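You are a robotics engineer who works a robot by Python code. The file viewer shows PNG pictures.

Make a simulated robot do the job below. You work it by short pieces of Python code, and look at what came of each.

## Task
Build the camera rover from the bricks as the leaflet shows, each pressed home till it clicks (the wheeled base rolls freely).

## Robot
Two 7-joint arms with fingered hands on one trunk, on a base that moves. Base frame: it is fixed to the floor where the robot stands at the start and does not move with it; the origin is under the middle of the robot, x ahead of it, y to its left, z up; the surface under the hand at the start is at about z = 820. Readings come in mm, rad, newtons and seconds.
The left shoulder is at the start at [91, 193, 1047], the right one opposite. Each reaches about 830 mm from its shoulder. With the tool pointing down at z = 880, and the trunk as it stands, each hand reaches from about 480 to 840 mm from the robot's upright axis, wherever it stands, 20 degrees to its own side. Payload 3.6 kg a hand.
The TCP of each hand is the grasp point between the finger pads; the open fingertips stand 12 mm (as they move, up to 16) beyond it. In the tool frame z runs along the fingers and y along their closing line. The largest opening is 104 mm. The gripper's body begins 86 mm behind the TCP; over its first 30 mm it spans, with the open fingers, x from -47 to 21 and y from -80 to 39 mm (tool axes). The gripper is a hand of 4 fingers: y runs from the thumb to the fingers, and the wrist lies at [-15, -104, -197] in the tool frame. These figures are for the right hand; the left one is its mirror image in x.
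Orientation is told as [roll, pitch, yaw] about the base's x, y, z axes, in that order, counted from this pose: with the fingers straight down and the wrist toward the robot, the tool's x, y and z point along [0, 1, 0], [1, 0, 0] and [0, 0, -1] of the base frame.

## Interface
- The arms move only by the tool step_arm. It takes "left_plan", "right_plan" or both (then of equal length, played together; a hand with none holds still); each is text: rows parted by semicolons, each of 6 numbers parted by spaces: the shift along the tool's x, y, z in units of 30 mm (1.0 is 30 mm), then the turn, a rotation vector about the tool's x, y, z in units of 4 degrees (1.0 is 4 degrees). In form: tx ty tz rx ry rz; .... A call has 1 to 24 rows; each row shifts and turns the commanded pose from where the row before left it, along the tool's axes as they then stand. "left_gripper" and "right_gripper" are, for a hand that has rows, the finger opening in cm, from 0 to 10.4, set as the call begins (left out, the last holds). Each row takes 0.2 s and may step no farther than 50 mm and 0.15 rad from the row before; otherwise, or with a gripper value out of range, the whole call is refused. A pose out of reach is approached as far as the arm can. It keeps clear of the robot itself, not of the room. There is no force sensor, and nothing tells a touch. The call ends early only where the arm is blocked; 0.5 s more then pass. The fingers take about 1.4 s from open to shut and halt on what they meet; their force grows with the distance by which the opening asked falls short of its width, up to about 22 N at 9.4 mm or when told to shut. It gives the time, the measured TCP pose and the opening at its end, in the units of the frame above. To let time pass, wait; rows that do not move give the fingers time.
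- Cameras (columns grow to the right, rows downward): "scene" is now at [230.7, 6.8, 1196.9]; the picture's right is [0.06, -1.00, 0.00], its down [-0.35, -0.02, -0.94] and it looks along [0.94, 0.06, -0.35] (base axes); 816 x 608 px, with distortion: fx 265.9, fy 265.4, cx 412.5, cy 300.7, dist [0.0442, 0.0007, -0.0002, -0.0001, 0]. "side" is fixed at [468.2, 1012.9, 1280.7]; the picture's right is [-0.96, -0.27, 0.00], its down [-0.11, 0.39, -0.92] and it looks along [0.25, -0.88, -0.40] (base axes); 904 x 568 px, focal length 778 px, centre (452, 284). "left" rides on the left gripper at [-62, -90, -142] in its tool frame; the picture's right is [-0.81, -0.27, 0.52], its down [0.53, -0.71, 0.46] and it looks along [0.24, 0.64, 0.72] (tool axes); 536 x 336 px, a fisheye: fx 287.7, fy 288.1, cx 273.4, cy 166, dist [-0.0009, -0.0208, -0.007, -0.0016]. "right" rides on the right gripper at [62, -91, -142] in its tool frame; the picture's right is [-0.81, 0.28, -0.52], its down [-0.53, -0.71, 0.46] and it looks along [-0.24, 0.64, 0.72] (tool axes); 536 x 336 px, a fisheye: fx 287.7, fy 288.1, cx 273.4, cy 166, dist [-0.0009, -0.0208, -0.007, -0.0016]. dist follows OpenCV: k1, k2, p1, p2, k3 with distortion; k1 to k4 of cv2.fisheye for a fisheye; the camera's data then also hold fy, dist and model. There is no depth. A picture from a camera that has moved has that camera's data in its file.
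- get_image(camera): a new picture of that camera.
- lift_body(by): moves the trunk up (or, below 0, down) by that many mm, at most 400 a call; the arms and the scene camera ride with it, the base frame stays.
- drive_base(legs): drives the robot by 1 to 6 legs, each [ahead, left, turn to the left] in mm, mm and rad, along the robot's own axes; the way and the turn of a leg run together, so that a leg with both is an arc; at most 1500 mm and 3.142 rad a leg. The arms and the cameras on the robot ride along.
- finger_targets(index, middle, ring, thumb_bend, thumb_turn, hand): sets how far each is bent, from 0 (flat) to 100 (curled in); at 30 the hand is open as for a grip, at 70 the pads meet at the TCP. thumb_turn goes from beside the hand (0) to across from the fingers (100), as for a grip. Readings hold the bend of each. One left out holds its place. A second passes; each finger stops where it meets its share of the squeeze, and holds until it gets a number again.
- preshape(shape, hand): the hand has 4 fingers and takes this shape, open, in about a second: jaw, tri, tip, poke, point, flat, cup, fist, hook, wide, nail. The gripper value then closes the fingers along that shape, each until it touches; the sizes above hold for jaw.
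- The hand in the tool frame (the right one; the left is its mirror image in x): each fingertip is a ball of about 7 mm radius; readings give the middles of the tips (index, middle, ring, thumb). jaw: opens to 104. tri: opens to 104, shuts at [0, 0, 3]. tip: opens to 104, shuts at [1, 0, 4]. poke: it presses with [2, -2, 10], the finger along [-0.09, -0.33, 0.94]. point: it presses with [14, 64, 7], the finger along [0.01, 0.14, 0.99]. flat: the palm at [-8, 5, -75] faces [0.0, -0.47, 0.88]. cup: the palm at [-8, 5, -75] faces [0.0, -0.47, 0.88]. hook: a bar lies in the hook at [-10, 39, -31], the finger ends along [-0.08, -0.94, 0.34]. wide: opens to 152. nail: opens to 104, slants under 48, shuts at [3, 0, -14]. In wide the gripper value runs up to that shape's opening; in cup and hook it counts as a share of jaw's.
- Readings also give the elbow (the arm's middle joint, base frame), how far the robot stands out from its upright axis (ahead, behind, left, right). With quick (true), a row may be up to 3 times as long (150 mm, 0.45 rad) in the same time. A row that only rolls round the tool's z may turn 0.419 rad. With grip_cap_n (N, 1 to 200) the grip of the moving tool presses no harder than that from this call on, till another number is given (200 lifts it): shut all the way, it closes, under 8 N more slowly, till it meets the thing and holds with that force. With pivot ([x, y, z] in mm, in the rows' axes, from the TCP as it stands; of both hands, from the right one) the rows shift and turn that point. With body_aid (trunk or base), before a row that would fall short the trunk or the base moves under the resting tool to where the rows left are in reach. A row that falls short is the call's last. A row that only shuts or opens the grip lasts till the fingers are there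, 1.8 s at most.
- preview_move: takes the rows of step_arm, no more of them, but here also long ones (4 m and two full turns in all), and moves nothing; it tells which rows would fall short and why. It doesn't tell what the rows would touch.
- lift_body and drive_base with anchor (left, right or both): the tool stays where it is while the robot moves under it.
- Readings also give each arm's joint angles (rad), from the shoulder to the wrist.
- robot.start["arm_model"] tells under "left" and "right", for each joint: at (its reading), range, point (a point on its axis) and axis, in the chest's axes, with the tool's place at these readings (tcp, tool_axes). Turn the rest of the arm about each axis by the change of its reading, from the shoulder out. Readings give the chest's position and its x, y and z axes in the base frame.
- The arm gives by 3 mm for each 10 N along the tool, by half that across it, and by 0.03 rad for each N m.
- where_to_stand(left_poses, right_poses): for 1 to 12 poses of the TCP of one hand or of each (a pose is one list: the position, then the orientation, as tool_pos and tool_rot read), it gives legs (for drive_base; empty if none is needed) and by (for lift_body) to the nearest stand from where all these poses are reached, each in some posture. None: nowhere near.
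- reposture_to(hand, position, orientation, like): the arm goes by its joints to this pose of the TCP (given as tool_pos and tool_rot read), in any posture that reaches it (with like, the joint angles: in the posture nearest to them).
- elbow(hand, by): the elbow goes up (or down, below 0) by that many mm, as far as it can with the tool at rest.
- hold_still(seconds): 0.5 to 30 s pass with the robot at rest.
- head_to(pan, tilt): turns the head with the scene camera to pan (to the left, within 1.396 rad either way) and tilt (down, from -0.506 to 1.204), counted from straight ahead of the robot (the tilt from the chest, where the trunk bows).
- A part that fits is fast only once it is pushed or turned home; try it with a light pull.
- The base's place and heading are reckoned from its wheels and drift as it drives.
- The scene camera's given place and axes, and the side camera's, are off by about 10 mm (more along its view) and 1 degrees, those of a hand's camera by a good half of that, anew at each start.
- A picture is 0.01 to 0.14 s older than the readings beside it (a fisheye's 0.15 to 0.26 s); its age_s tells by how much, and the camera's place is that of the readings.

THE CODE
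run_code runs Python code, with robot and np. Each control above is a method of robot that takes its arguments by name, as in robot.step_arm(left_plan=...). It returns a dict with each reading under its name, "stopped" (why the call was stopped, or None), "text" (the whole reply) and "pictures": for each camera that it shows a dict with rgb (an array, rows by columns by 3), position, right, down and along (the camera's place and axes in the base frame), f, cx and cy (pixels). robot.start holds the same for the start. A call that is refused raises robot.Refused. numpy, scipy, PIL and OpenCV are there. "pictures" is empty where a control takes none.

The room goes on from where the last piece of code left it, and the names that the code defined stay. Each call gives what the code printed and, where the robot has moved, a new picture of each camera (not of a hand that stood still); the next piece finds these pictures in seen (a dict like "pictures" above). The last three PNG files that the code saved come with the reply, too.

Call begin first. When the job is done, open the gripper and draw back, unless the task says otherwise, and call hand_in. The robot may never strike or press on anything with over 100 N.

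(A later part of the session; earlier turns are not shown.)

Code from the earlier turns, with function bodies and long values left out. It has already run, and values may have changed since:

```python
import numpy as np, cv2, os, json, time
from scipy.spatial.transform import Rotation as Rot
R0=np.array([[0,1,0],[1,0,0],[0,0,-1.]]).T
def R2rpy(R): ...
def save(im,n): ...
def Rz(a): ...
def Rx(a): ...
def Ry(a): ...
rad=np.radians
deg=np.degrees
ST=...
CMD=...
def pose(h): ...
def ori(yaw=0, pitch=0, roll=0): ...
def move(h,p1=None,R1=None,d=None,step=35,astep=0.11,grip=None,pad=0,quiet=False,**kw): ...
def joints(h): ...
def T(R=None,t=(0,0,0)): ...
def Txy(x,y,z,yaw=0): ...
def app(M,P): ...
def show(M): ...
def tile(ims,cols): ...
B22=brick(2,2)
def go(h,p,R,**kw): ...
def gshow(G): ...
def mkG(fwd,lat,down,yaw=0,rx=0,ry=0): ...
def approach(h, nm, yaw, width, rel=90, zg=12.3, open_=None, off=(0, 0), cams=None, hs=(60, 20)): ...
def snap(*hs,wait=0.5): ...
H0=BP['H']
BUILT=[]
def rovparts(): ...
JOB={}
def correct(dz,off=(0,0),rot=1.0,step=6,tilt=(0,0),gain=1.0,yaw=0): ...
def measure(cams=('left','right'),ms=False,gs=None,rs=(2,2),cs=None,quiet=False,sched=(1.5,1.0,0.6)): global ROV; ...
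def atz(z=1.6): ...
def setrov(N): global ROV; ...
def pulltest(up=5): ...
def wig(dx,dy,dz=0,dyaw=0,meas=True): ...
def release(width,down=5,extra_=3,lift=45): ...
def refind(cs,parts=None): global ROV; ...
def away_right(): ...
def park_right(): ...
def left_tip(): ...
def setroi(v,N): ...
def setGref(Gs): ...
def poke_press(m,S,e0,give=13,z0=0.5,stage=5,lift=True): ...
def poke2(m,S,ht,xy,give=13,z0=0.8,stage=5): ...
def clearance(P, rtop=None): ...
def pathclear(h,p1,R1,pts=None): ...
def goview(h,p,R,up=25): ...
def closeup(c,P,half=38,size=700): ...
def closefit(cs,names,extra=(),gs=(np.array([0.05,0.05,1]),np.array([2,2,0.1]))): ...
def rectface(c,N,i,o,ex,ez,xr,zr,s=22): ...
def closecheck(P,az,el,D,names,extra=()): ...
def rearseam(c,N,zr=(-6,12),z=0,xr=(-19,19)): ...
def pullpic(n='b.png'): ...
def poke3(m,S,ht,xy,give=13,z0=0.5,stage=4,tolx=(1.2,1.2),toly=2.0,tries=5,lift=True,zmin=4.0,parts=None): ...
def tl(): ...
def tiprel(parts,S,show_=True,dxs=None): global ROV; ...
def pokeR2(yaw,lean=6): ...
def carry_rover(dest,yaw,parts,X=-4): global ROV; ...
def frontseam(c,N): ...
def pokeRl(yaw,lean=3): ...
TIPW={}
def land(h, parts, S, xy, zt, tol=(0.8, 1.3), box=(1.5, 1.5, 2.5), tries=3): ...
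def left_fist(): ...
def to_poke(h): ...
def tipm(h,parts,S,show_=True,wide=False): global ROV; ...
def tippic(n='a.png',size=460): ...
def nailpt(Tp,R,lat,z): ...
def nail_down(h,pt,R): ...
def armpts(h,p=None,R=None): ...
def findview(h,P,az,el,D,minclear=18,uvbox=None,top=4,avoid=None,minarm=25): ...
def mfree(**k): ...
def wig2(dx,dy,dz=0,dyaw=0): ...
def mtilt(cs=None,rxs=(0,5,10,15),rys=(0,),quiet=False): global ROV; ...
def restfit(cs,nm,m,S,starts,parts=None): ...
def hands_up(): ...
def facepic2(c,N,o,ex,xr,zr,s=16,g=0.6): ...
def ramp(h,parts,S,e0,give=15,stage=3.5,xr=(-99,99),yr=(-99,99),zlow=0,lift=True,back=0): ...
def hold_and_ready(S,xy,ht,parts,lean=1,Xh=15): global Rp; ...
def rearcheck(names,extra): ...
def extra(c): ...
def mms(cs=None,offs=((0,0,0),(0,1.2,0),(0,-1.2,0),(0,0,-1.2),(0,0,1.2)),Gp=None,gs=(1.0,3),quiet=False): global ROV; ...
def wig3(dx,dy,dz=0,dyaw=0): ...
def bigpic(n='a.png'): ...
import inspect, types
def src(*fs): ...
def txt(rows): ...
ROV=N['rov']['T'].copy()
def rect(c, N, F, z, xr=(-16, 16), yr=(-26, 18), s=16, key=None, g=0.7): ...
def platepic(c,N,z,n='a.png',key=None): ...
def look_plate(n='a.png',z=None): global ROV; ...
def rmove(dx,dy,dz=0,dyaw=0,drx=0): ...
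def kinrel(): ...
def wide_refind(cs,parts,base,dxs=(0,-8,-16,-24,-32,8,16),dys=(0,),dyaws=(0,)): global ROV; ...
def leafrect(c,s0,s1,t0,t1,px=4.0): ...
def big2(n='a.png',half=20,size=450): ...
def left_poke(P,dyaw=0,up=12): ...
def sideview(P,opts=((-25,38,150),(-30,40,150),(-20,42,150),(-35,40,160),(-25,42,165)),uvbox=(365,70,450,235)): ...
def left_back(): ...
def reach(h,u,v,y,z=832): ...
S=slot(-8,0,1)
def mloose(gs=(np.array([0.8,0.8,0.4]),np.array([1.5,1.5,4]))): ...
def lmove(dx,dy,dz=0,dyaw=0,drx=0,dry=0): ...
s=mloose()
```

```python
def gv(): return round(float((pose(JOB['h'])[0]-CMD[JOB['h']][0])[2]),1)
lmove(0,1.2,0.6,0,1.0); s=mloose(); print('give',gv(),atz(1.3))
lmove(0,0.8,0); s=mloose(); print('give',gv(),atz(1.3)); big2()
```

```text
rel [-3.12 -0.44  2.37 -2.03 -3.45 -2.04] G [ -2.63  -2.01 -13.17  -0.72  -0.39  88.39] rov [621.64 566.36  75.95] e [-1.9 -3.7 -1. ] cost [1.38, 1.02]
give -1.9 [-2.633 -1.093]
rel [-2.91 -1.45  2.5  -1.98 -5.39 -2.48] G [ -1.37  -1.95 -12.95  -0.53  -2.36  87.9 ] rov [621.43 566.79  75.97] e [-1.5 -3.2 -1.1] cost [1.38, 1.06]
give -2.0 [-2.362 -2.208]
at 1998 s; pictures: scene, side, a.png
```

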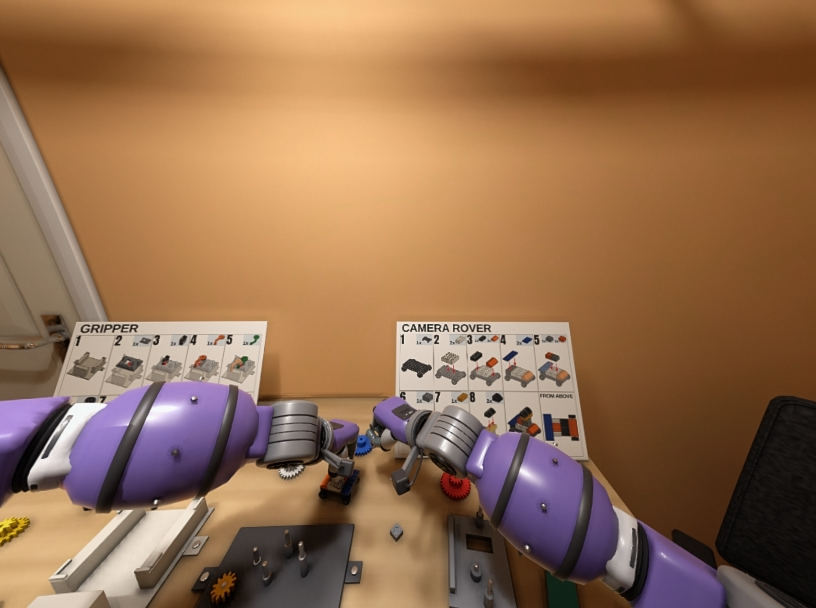

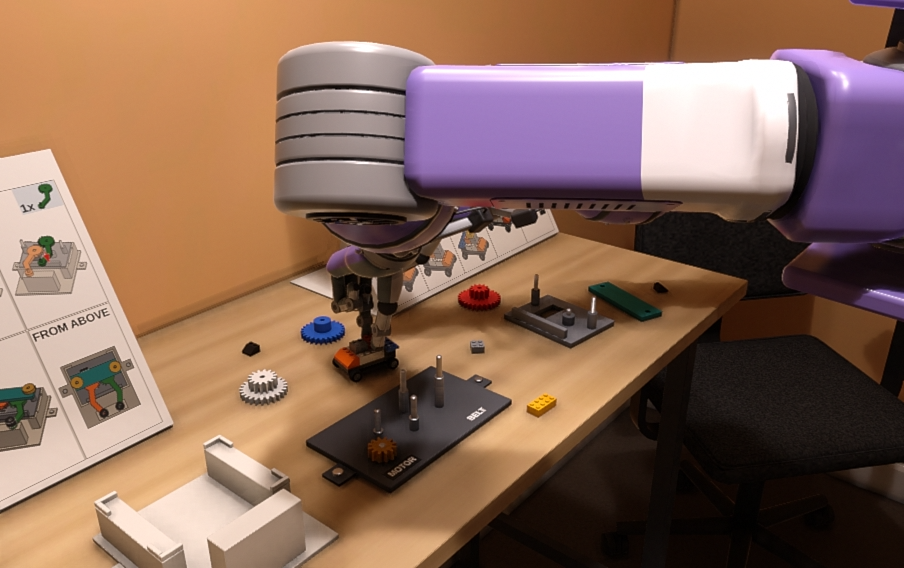

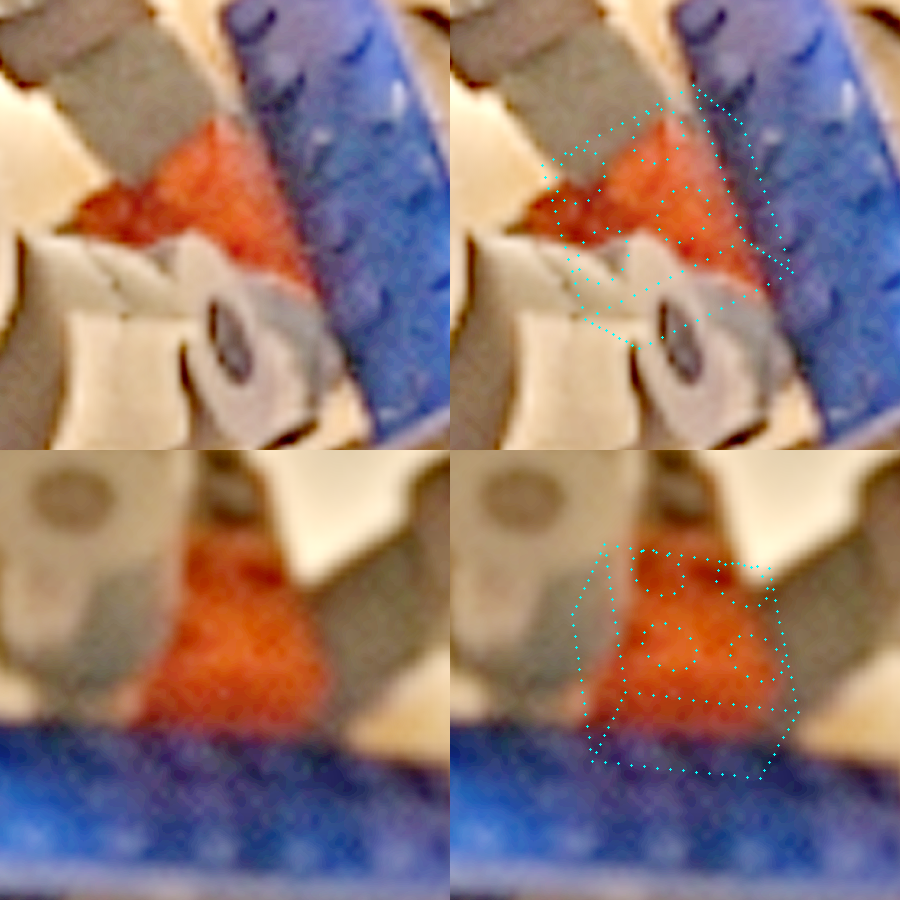

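```python
Gok=mkG(-3.6,0.5,13.06,90,0.5,2.5)
for cs,_ in JOB['hist'][-3:]:
    JOB['G']=Gok.copy(); JOB['Gref']=Gok.copy(); measure(cs=cs,gs=(np.array([0.3,0.4,0.15]),np.array([0.5,0.5,1.0])),sched=(1.0,0.6))
big2()
```

```text
rel [-0.3   0.04  2.46  0.02 -3.78 -0.17] G [ -3.68   0.58 -13.03   2.28  -0.63  90.24] rov [621.51 566.22  75.95] e [-0.8 -3.9 -1.1] cost [1.47, 1.06]
rel [-0.58  0.5   2.53  0.97 -3.78 -0.29] G [ -3.6    0.51 -13.06   2.38  -0.74  90.11] rov [621.63 566.35  75.94] e [-1.1 -3.8 -1.1] cost [1.41, 1.01]
rel [-0.58  0.53  2.36  0.89 -3.78 -0.57] G [ -3.41   0.34 -13.06   2.44  -0.78  89.85] rov [621.41 566.78  75.96] e [-1.5 -3.2 -1.2] cost [1.4, 1.03]
at 1998 s; pictures: a.png
```

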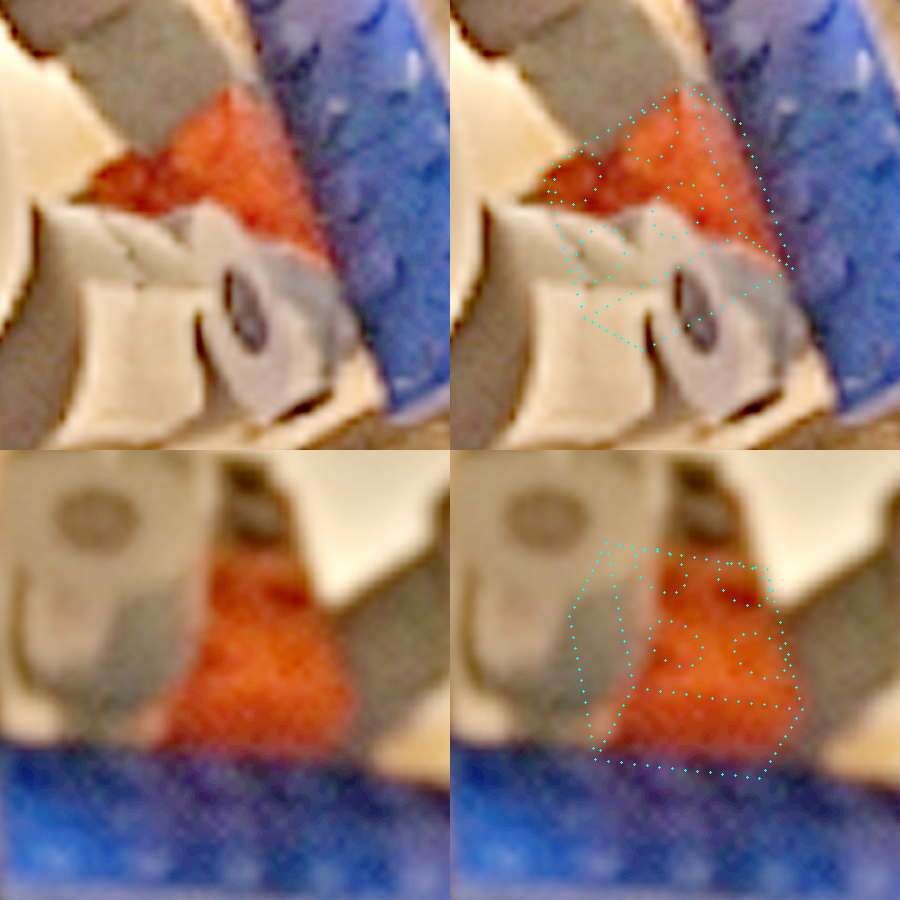

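```python
def mkG2(fwd,lat,down,rx,ry,yaw): return T(R0.T)@T(Rot.from_euler('xyz',[rx,ry,yaw],degrees=True).as_matrix(),(fwd,lat,-down))
Gok=mkG2(-3.6,0.5,13.06,1.0,2.8,90); JOB['G']=Gok.copy(); JOB['Gref']=Gok.copy()
def mt(): measure(gs=(np.array([0.3,0.4,0.15]),np.array([0.5,0.5,1.0])),sched=(1.0,0.6)); print('     give',gv(),'atz',atz(1.3).round(2)); return show(JOB['rel'])
lmove(0,-0.6,0); move('left',d=[0,0,-2.5],step=1.5,quiet=True); s=mt(); big2()
move('left',d=[0,0,2.5],step=2,quiet=True); rel,zs=pulltest(up=6); pullpic()
```

```text
rel [-0.19  0.16  2.2  -0.63 -0.2  -0.49] G [ -3.31   0.6  -13.02   1.04   2.79  90.04] rov [621.16 565.08  75.98] e [-2.  -4.7  1.1] cost [1.42, 1.07]
     give 0.2 atz [ 0.23 -0.4 ]
pull: rel [-0.31  0.7   6.5  -0.19 -0.46  0.74] slot raised by -1.3 rov [621.97 566.36 817.99  -0.16   0.39  75.74]
at 2001 s; pictures: scene, left, side, a.png, b.png
```

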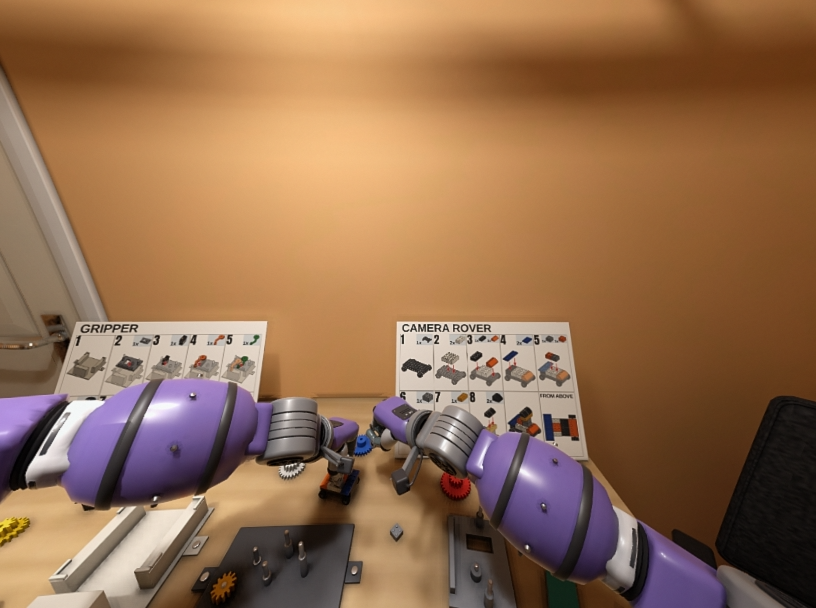

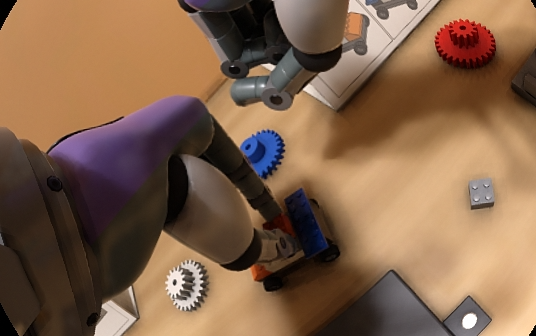

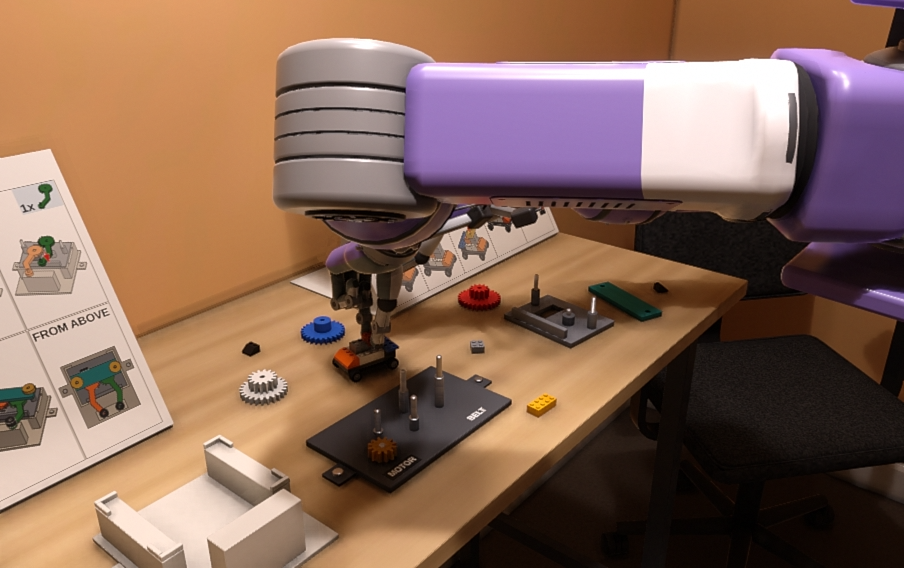

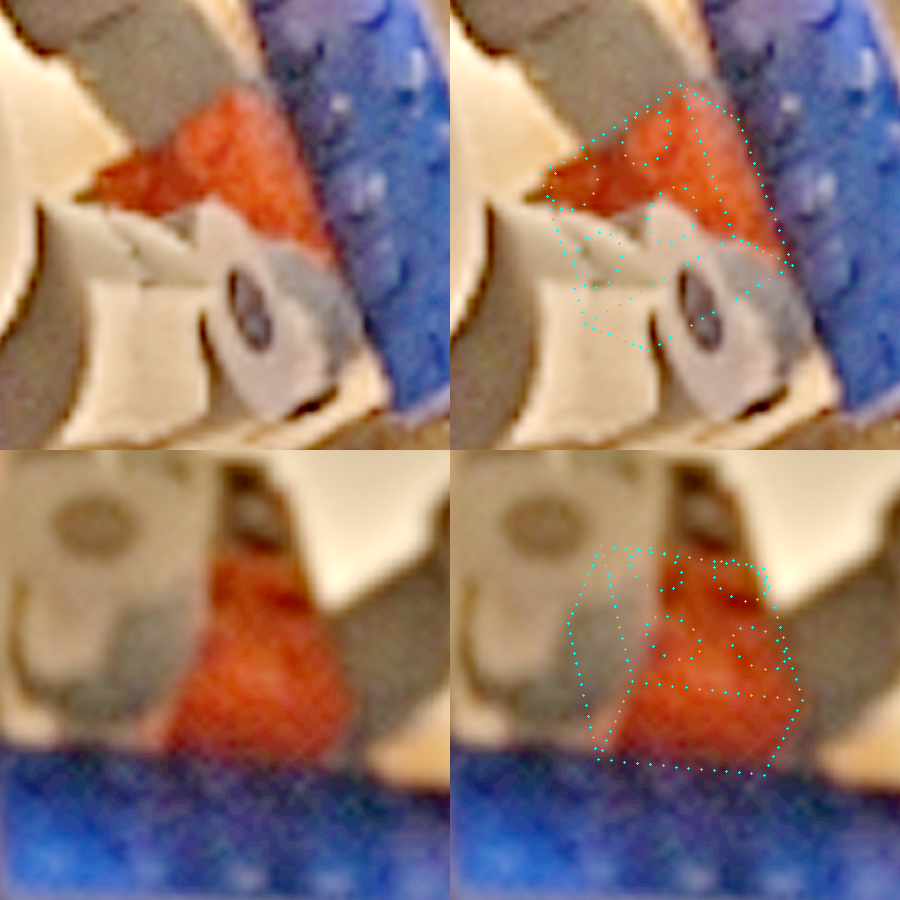

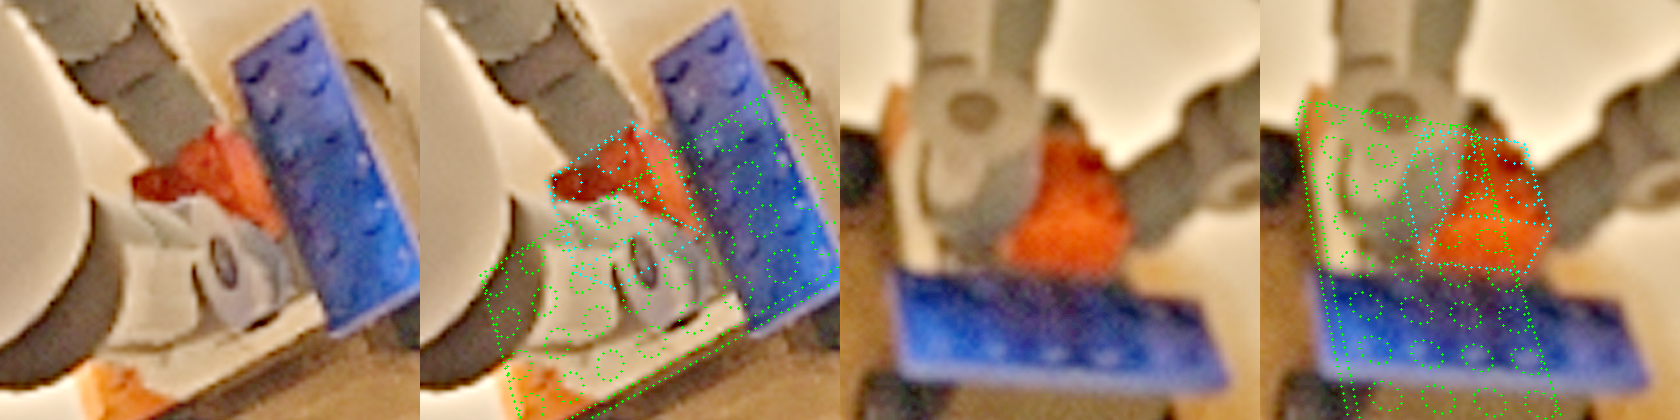

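```python
s=mt(); lmove(0.9,-0.2,4.6-s[2],-0.5*s[5],0,-1.5); s=mt()
lmove(0.6,0,-1.6); s=mt()
lmove(0.3,0,-1.5); s=mt()
lmove(0.0,0,-1.2); s=mt(); big2()
```

```text
rel [-0.43  0.81  6.56 -0.25 -0.13  0.29] G [ -3.47   0.27 -13.03   1.15   2.91  90.73] rov [622.01 566.43  75.79] e [-1.6 -3.1 -3.1] cost [1.4, 1.06]
     give -3.8 atz [ 2.05 -2.41]
rel [ 0.04  0.    4.34  0.08 -1.72  0.51] G [ -3.58   0.48 -13.05   1.01   2.96  90.74] rov [622.03 567.09  75.65] e [-1.  -3.3 -3.4] cost [1.31, 0.95]
     give -3.8 atz [ 1.58 -1.84]
rel [ 0.24 -0.18  2.5   0.01 -1.75  1.  ] G [ -3.42   0.56 -13.06   0.99   2.92  91.28] rov [621.32 567.38  75.71] e [-1.8 -3.5 -3.6] cost [1.37, 0.96]
     give -4.5 atz [ 0.85 -0.91]
rel [ 0.36 -0.25  2.17  0.03 -1.48  0.33] G [ -3.36   0.63 -13.07   1.     2.97  90.68] rov [621.45 567.85  75.67] e [-1.7 -3.2 -2.5] cost [1.35, 0.98]
     give -3.4 atz [ 0.79 -0.78]
rel [ 0.22 -0.19  2.29  0.07 -1.42  0.34] G [ -3.44   0.64 -13.04   1.04   3.03  90.71] rov [621.32 567.03  75.68] e [-1.8 -4.1 -1.2] cost [1.34, 0.96]
     give -2.3 atz [ 0.71 -0.8 ]
at 2006 s; pictures: scene, left, side, a.png
```

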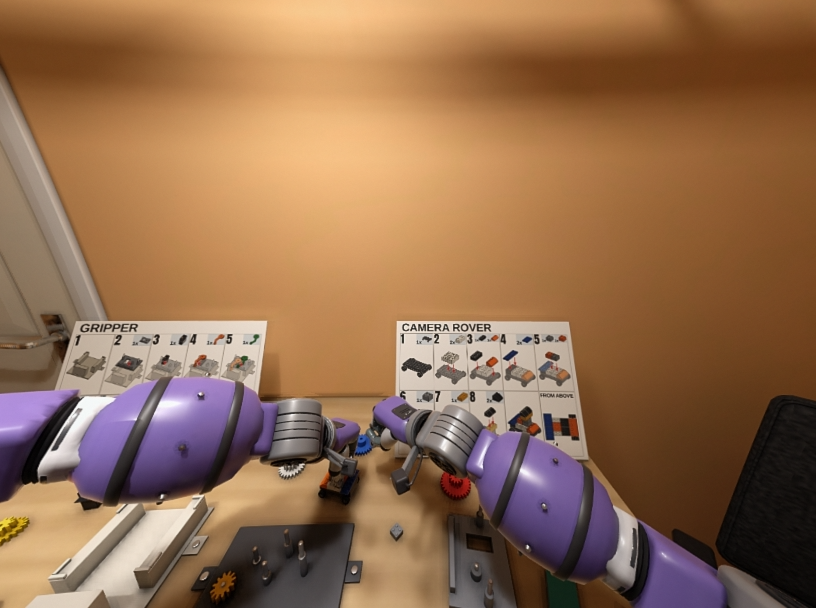

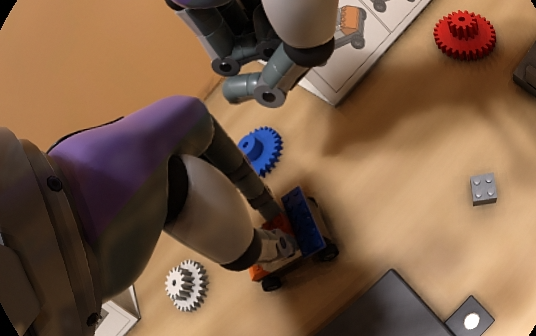

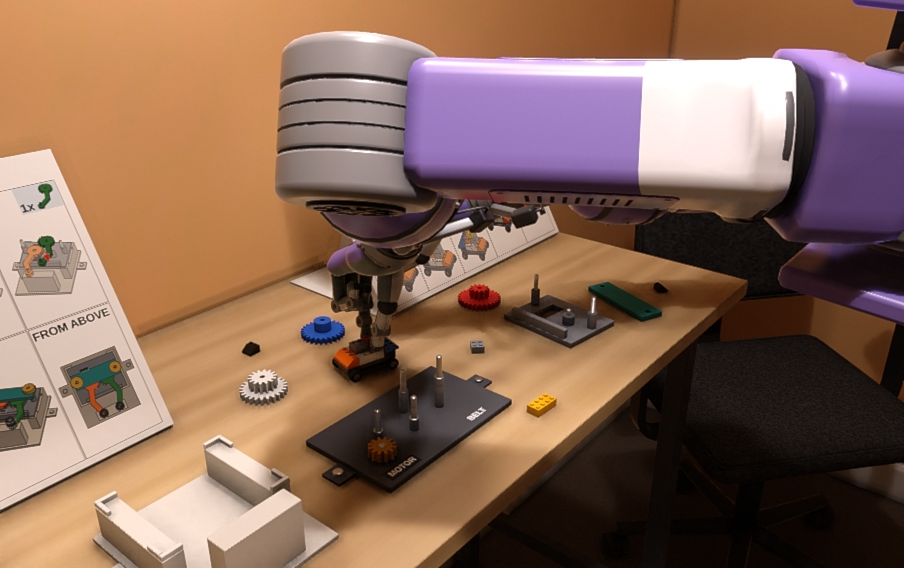

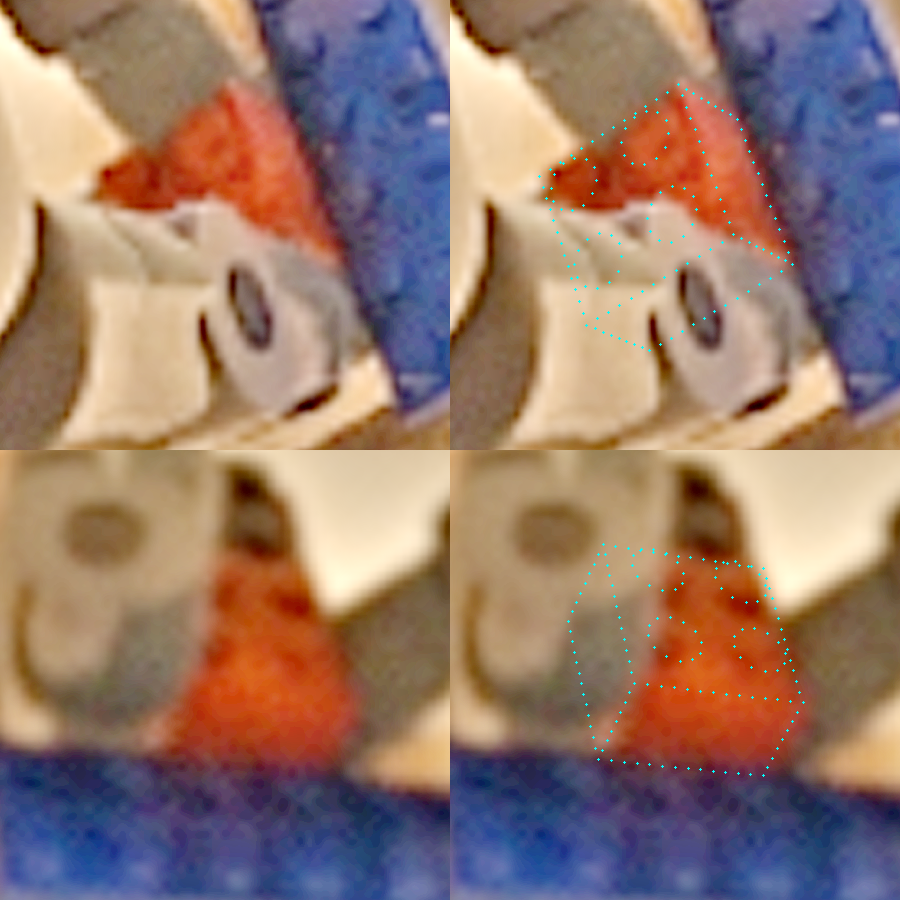

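```python
lmove(0,0,0.6,0,0,0.7)
for k in range(3): lmove(0,1.0,0); s=mt()
big2()
```

```text
rel [-0.16  0.03  1.82 -0.09 -1.37 -0.2 ] G [ -3.03   0.47 -13.03   1.05   2.66  90.04] rov [621.88 567.44  75.77] e [-1.  -4.1 -2.3] cost [1.36, 0.96]
     give -4.3 atz [ 0.09 -0.29]
rel [-0.28  0.04  1.73 -0.06 -1.43 -0.2 ] G [ -2.87   0.41 -13.02   1.1    2.6   90.03] rov [621.85 567.1   75.76] e [-0.3 -4.7 -2.4] cost [1.36, 0.96]
     give -4.4 atz [-0.07 -0.22]
rel [-0.42  0.6   1.89 -0.06 -1.35  1.33] G [ -3.05   0.66 -13.02   1.13   2.76  89.95] rov [620.17 566.61  73.95] e [-1.7 -5.6 -2.3] cost [1.35, 0.94]
     give -3.0 atz [-0.12  0.24]
at 2010 s; pictures: scene, side, a.png
```

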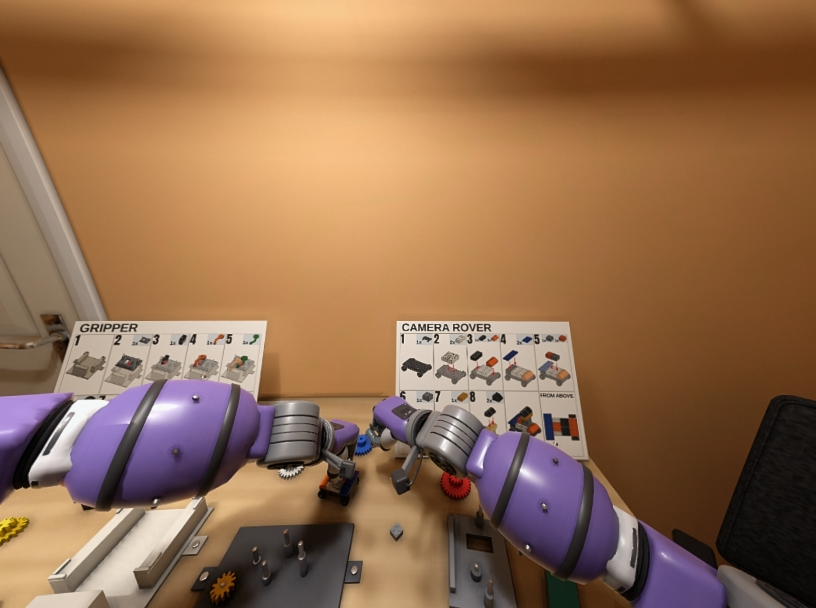

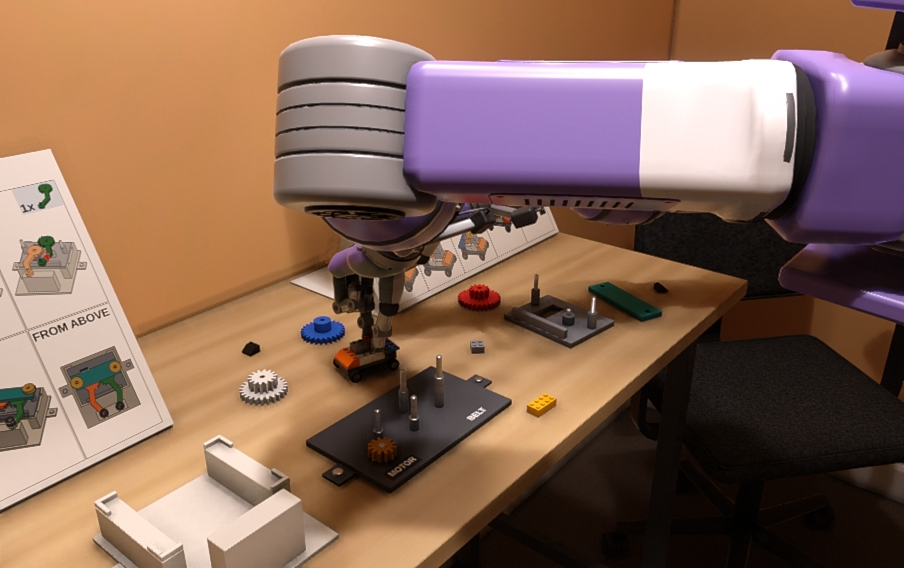

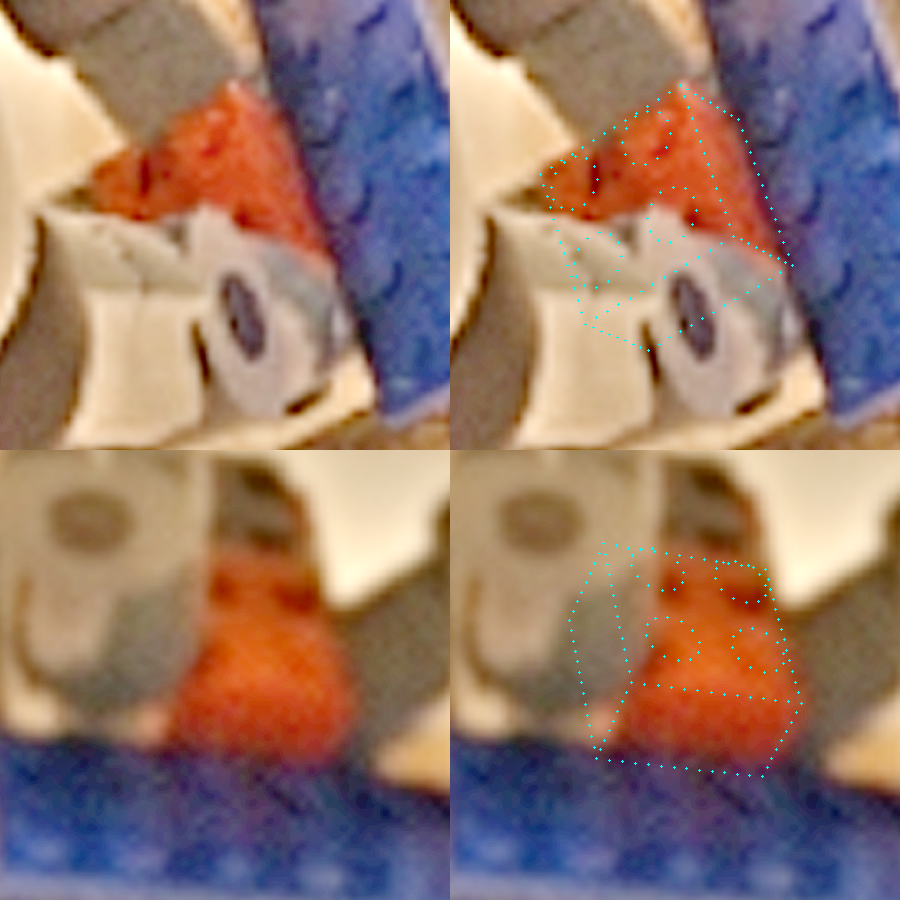

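```python
lmove(0,-0.7,0,-0.8); move('left',d=[0,0,-4],step=1.5,quiet=True); s=mt()
move('left',d=[0,0,3.5],step=2,quiet=True); rel,zs=pulltest(up=4.5); pullpic()
```

```text
rel [-0.13 -0.16  1.46 -0.33 -1.37  0.56] G [ -2.87   0.62 -12.97   1.05   2.7   90.15] rov [620.13 567.    74.15] e [-1.8 -4.9  1.3] cost [1.36, 0.96]
     give -0.3 atz [-0.05 -0.25]
pull: rel [ 0.59  0.44  2.07 -0.04 -1.94  1.75] slot raised by 1.2 rov [620.09 568.5  820.35  -0.46   0.8   73.96]
at 2014 s; pictures: scene, left, side, b.png
```

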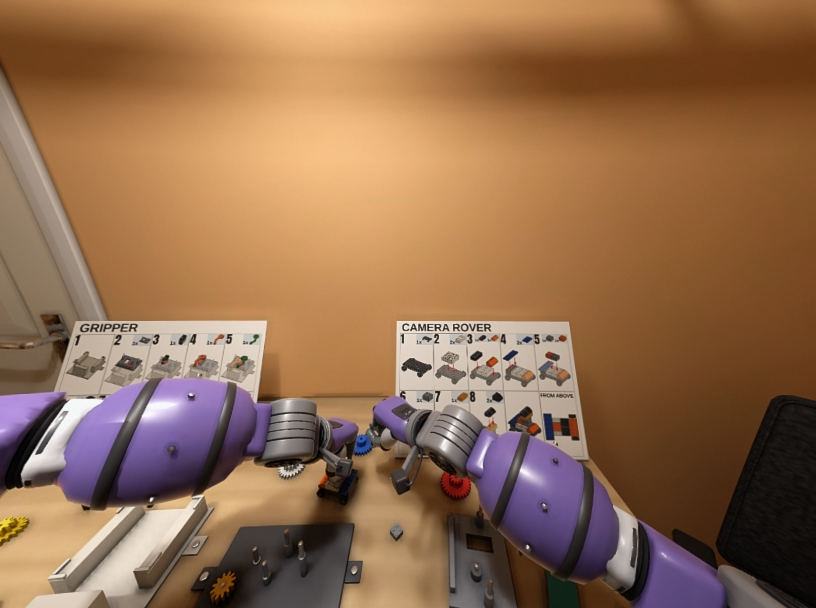

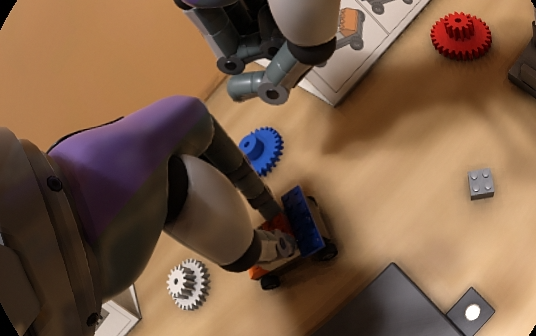

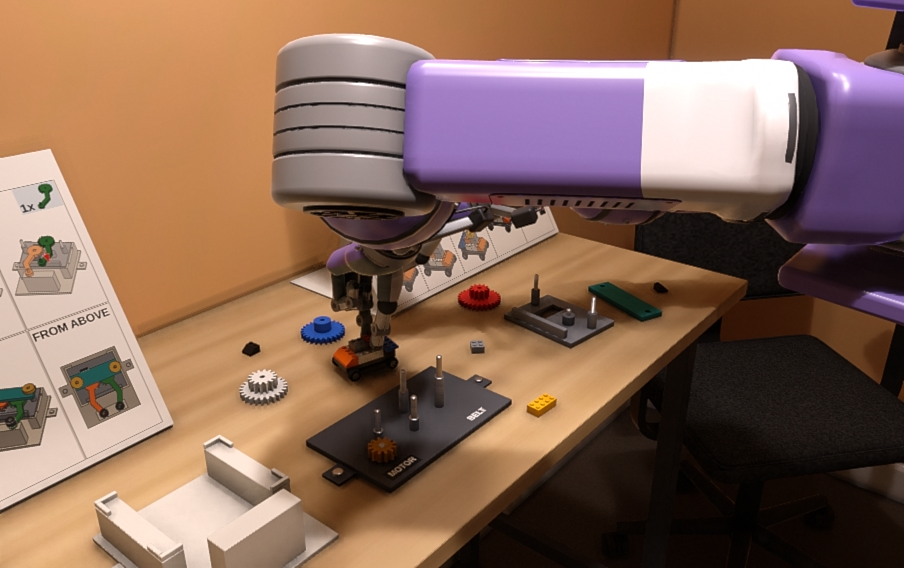

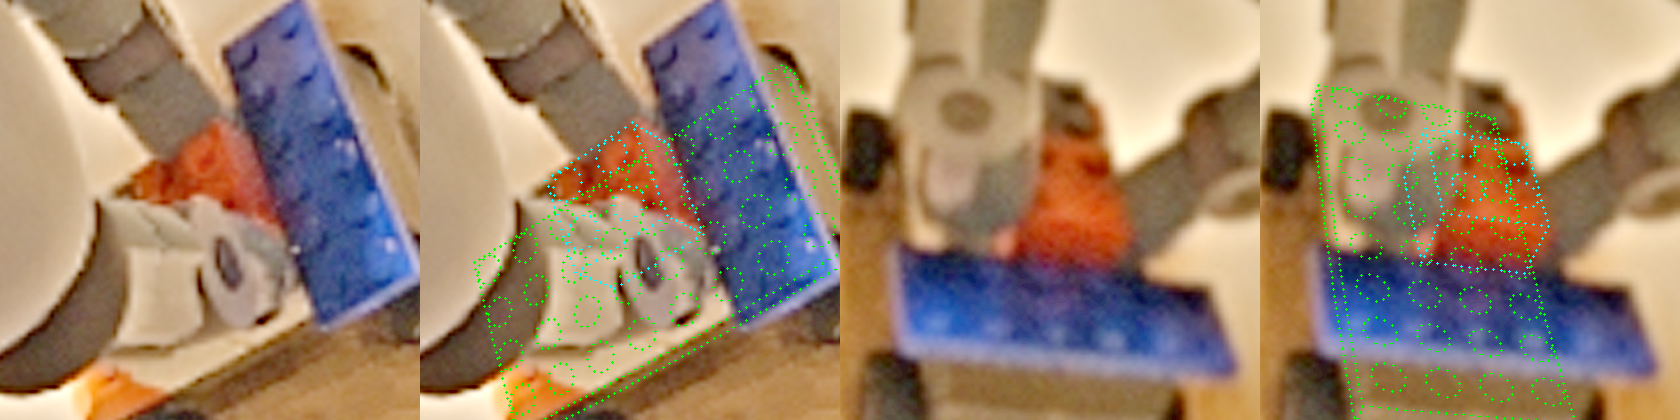

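```python
release(16,down=3.5,extra_=1)
cs=snap('left','right'); parts=rovparts()+[(B22,S@Txy(0,0,1.1))]; refind(cs,parts)
left_poke(app(ROV@S,[3,1,18.7])[0]); cs=snap('left','right')
N,vs=inspect(cs,BUILT+[('orange22',B22,S@Txy(0,0,1.1))],['orange22'],ROV,gs=(np.array([1.0,1.0,0.15]),np.array([2,2,3]))); setrov(N)
el=land('left',parts,S,(0.3,2.3),18.2,tol=(0.8,0.9),box=(1.5,1.5,1.5)); tippic('b.png')
N,vs,_=TIPW['fit']; save(tile([closeup(v.c,app(ROV@S,[0,0,10])[0],22,460) for v in vs],2),'a.png'); print(el,ST['left_fingertips'][0])
```

```text
rover [619.88 567.31  74.62] [1.09, 1.09, 1.09, 1.09, 1.65]
left [-2.   0.6  2.6] [ -7.   -3.5 -41. ] [71.0, 93.0, 95.0, 100.0, 100.0]
orange22 [ 0.07 -0.02  0.03  0.62 -2.34  0.71] sd [0.2  0.23 0.13 1.2  1.03 0.75]
  hover [ 0.4  2.  20.5] touch [-0.3  1.9 18.8] give -1.6 [-1.7, 0.5, 3.8]
-1.5 [-1.7, 0.5, 3.8]
at 2030 s; pictures: scene, left, side, b.png, a.png
```

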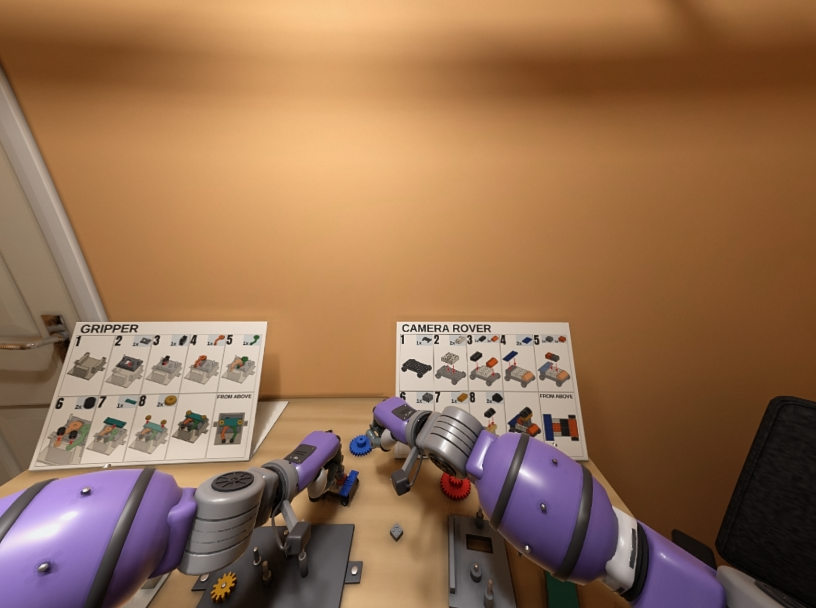

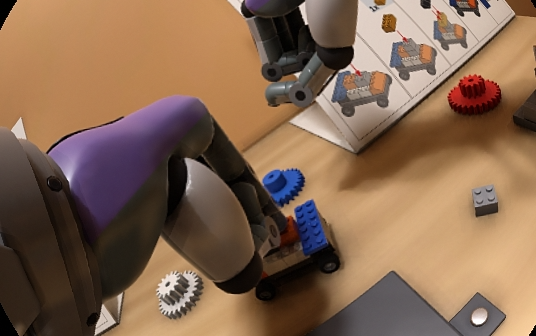

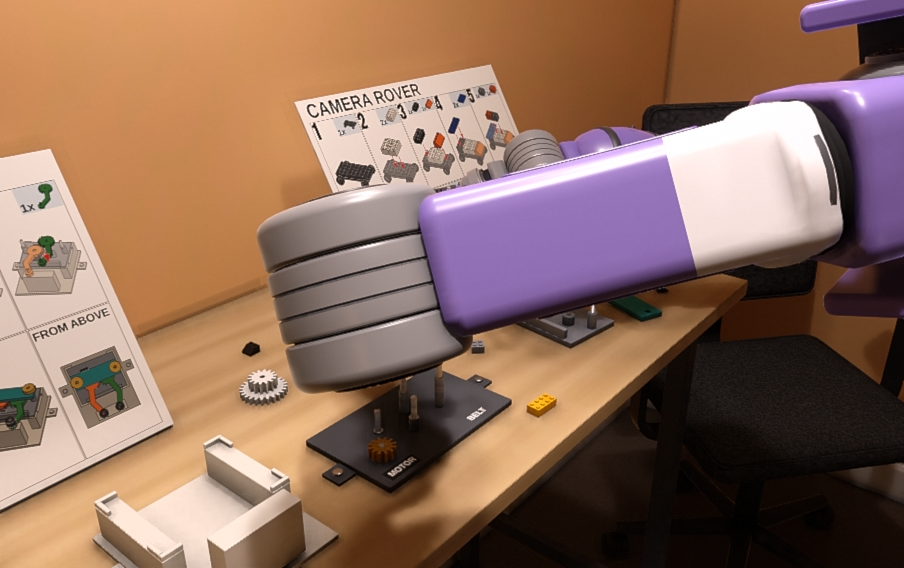

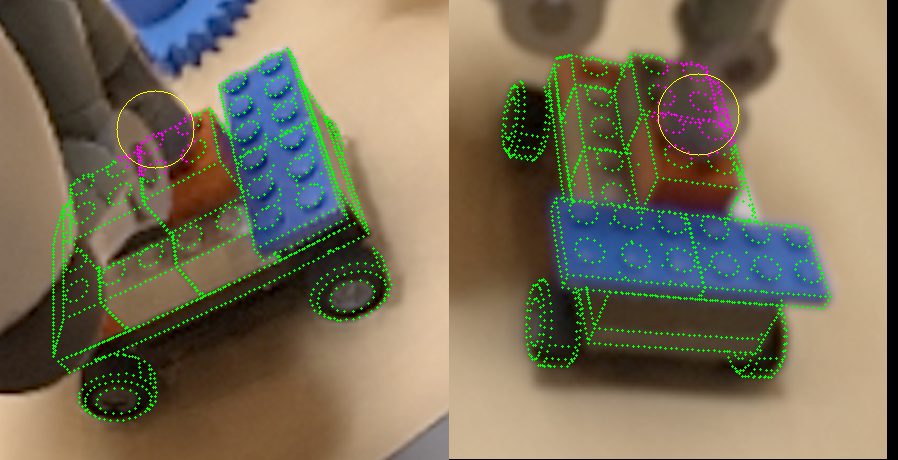

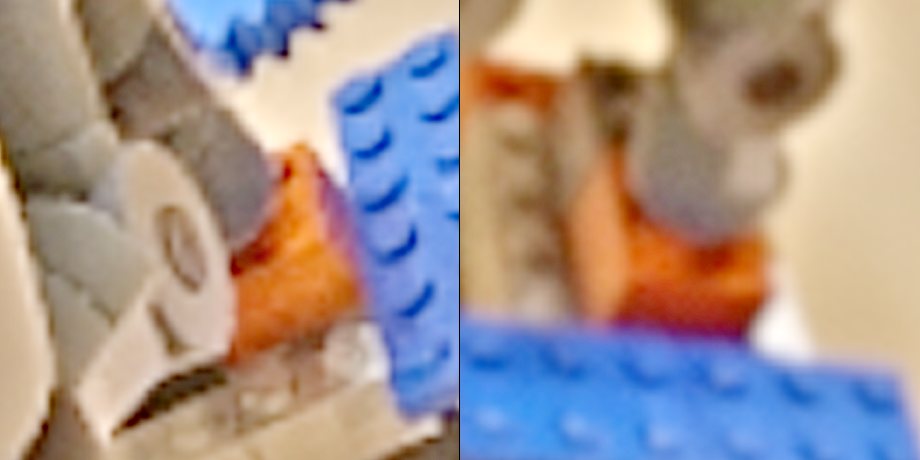

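```python
parts=rovparts()+[(B22,S@Txy(0,0,0.5))]
ims=ramp('left',parts,S,-3.5,give=15.5,stage=3.5,zlow=13,yr=(-3,7),xr=(-4.5,4.5)); save(tile(ims,2),'b.png')
move('left',d=[0,0,25],step=10,quiet=True); cs=snap('left','right'); wide_refind(cs,rovparts()+[(B22,S)],ROV,dxs=(0,-6,6),dys=(0,-6))
left_fist(); P=app(ROV@S,[4,0,2])[0]
c=sideview(P,opts=((-25,40,155),(-30,40,155),(-35,40,160),(-25,42,165)),uvbox=(365,100,450,235)); N,vs=closefit([c],['orange22','grey1'],[('orange22',B22,S)]); print(setrov(N))
save(tile([facepic2(c,N,[0,7.9,H0+9.6],[-1,0,0],(-24,24),(-8,14)),closeup(c,P,26,500)],2),'a.png')
```

```text
~9 N tip [-0.1  1.3 18. ] rov [620.24 568.41  74.91] cost 1.27 [-2.1, 2.0, 4.1]
   ~22 N tip [-0.3  0.7 17.5] rov [619.65 568.46  74.93] cost 1.29 [-1.3, -0.3, 2.7]
   ~27 N tip [-0.5  1.4 17.3] rov [619.55 568.36  75.06] cost 1.26 [-1.8, 0.4, 3.9]
   ~39 N tip [-0.5  1.2 17. ] rov [619.87 568.09  75.04] cost 1.27 [-1.8, 0.4, 3.9]
   ~53 N tip [-0.5  1.4 17.4] rov [621.04 567.6   74.84] cost 1.27 [-2.3, 1.8, 2.7]
rover [619.23 567.89 818.03  -0.    -0.    75.1 ] [1.07, 1.07, 1.07, 1.08, 1.07, 1.08]
-25 40 155 {'clear': 22, 'hand': 29, 'ypr': (-54, -16, 46), 'uv': [443.0, 128.0], 'mg': 0.52, 'arm': 87, 'p': [692.0, 618.0, 920.0]}
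orange22 [-0.06  0.01  0.13 -0.25 -0.36  0.04] sd [0.04 0.05 0.08 0.37 0.31 0.1 ]
grey1 [-0.02  0.    0.08 -0.36 -0.01  0.  ] sd [0.04 0.05 0.1  0.45 0.33 0.1 ]
[619.08 565.99 820.25  -0.04  -0.02  74.76]
at 2050 s; pictures: scene, left, side, b.png, a.png
```

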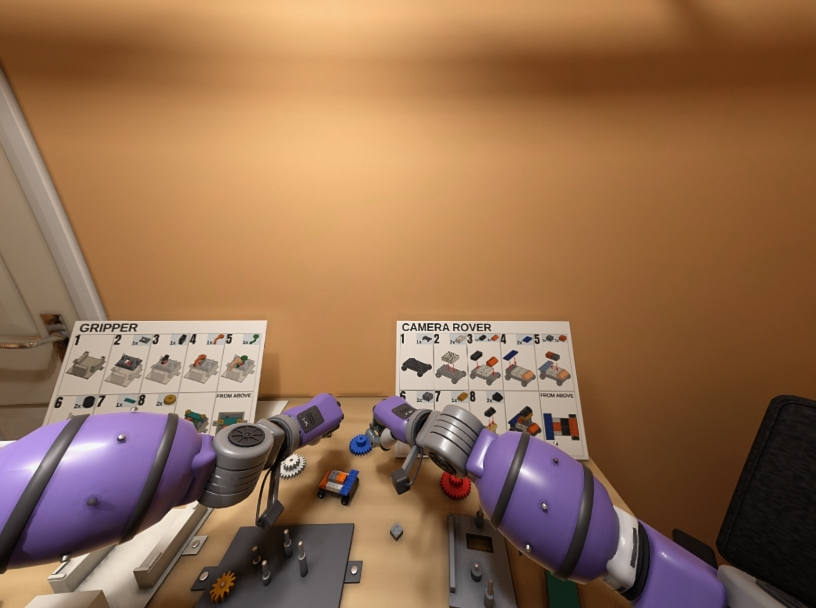

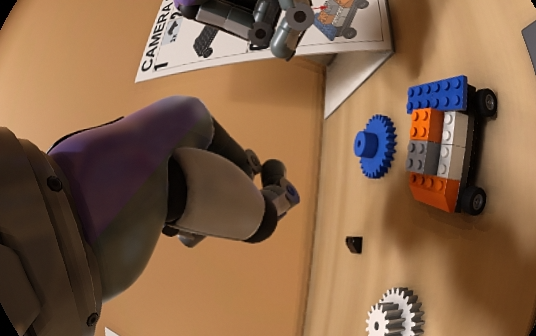

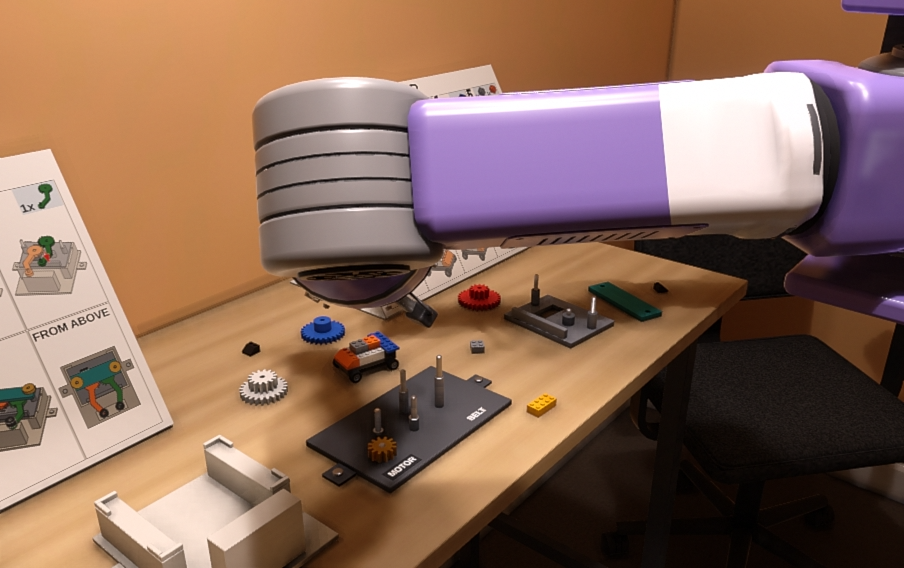

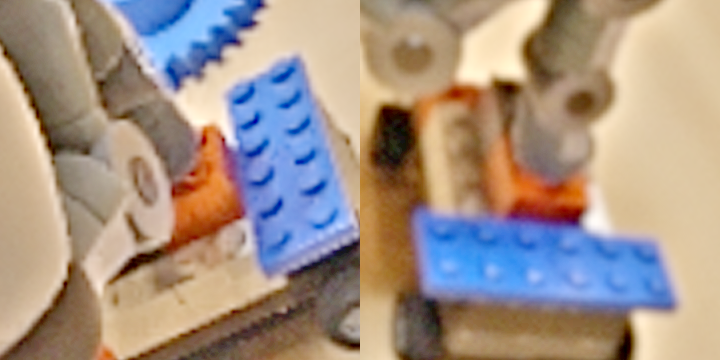

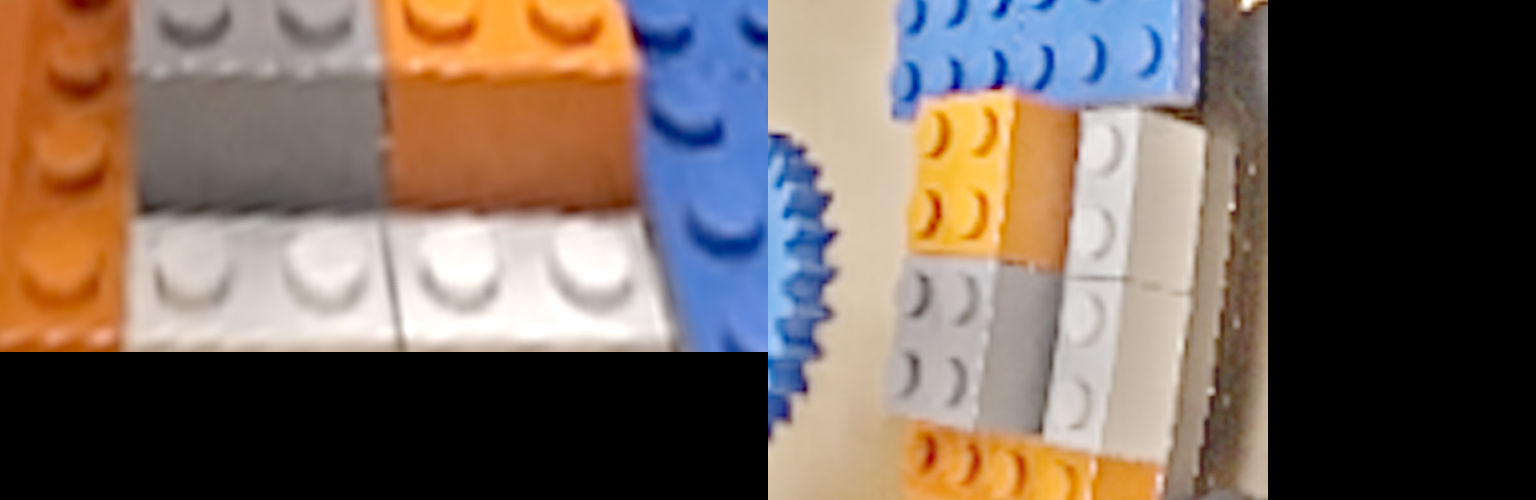

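```python
BUILT.append(('orange22',B22,S)); left_back(); away_right(); park_right(); go('left',[590,570,960],ori(-35,-5),quiet=True); left_tip(); go('left',[550,470,935],ori(-44),quiet=True)
ims,(p,R)=approach('left','grey2',-44,16,rel=0,zg=12.4); print(p,deg(R2rpy(R))); joints('left'); save(tile(ims,2),'a.png')
```

```text
seen [546.74 450.54 819.3    0.    -0.    45.82] cost 0.77 err [-2.1 -4.2 -7.1]
  seen [546.08 450.91 819.3    0.    -0.    47.27] cost 0.76 err [-1.9 -2.2 -7.1]
[548.435 453.927 838.809] [  0.      0.    -42.732]
left [ 2.14   0.578 -2.101  1.866  0.92  -0.588  0.922] elbow [ 384.  770. 1182.]
at 2064 s; pictures: scene, right, left, side, a.png
```

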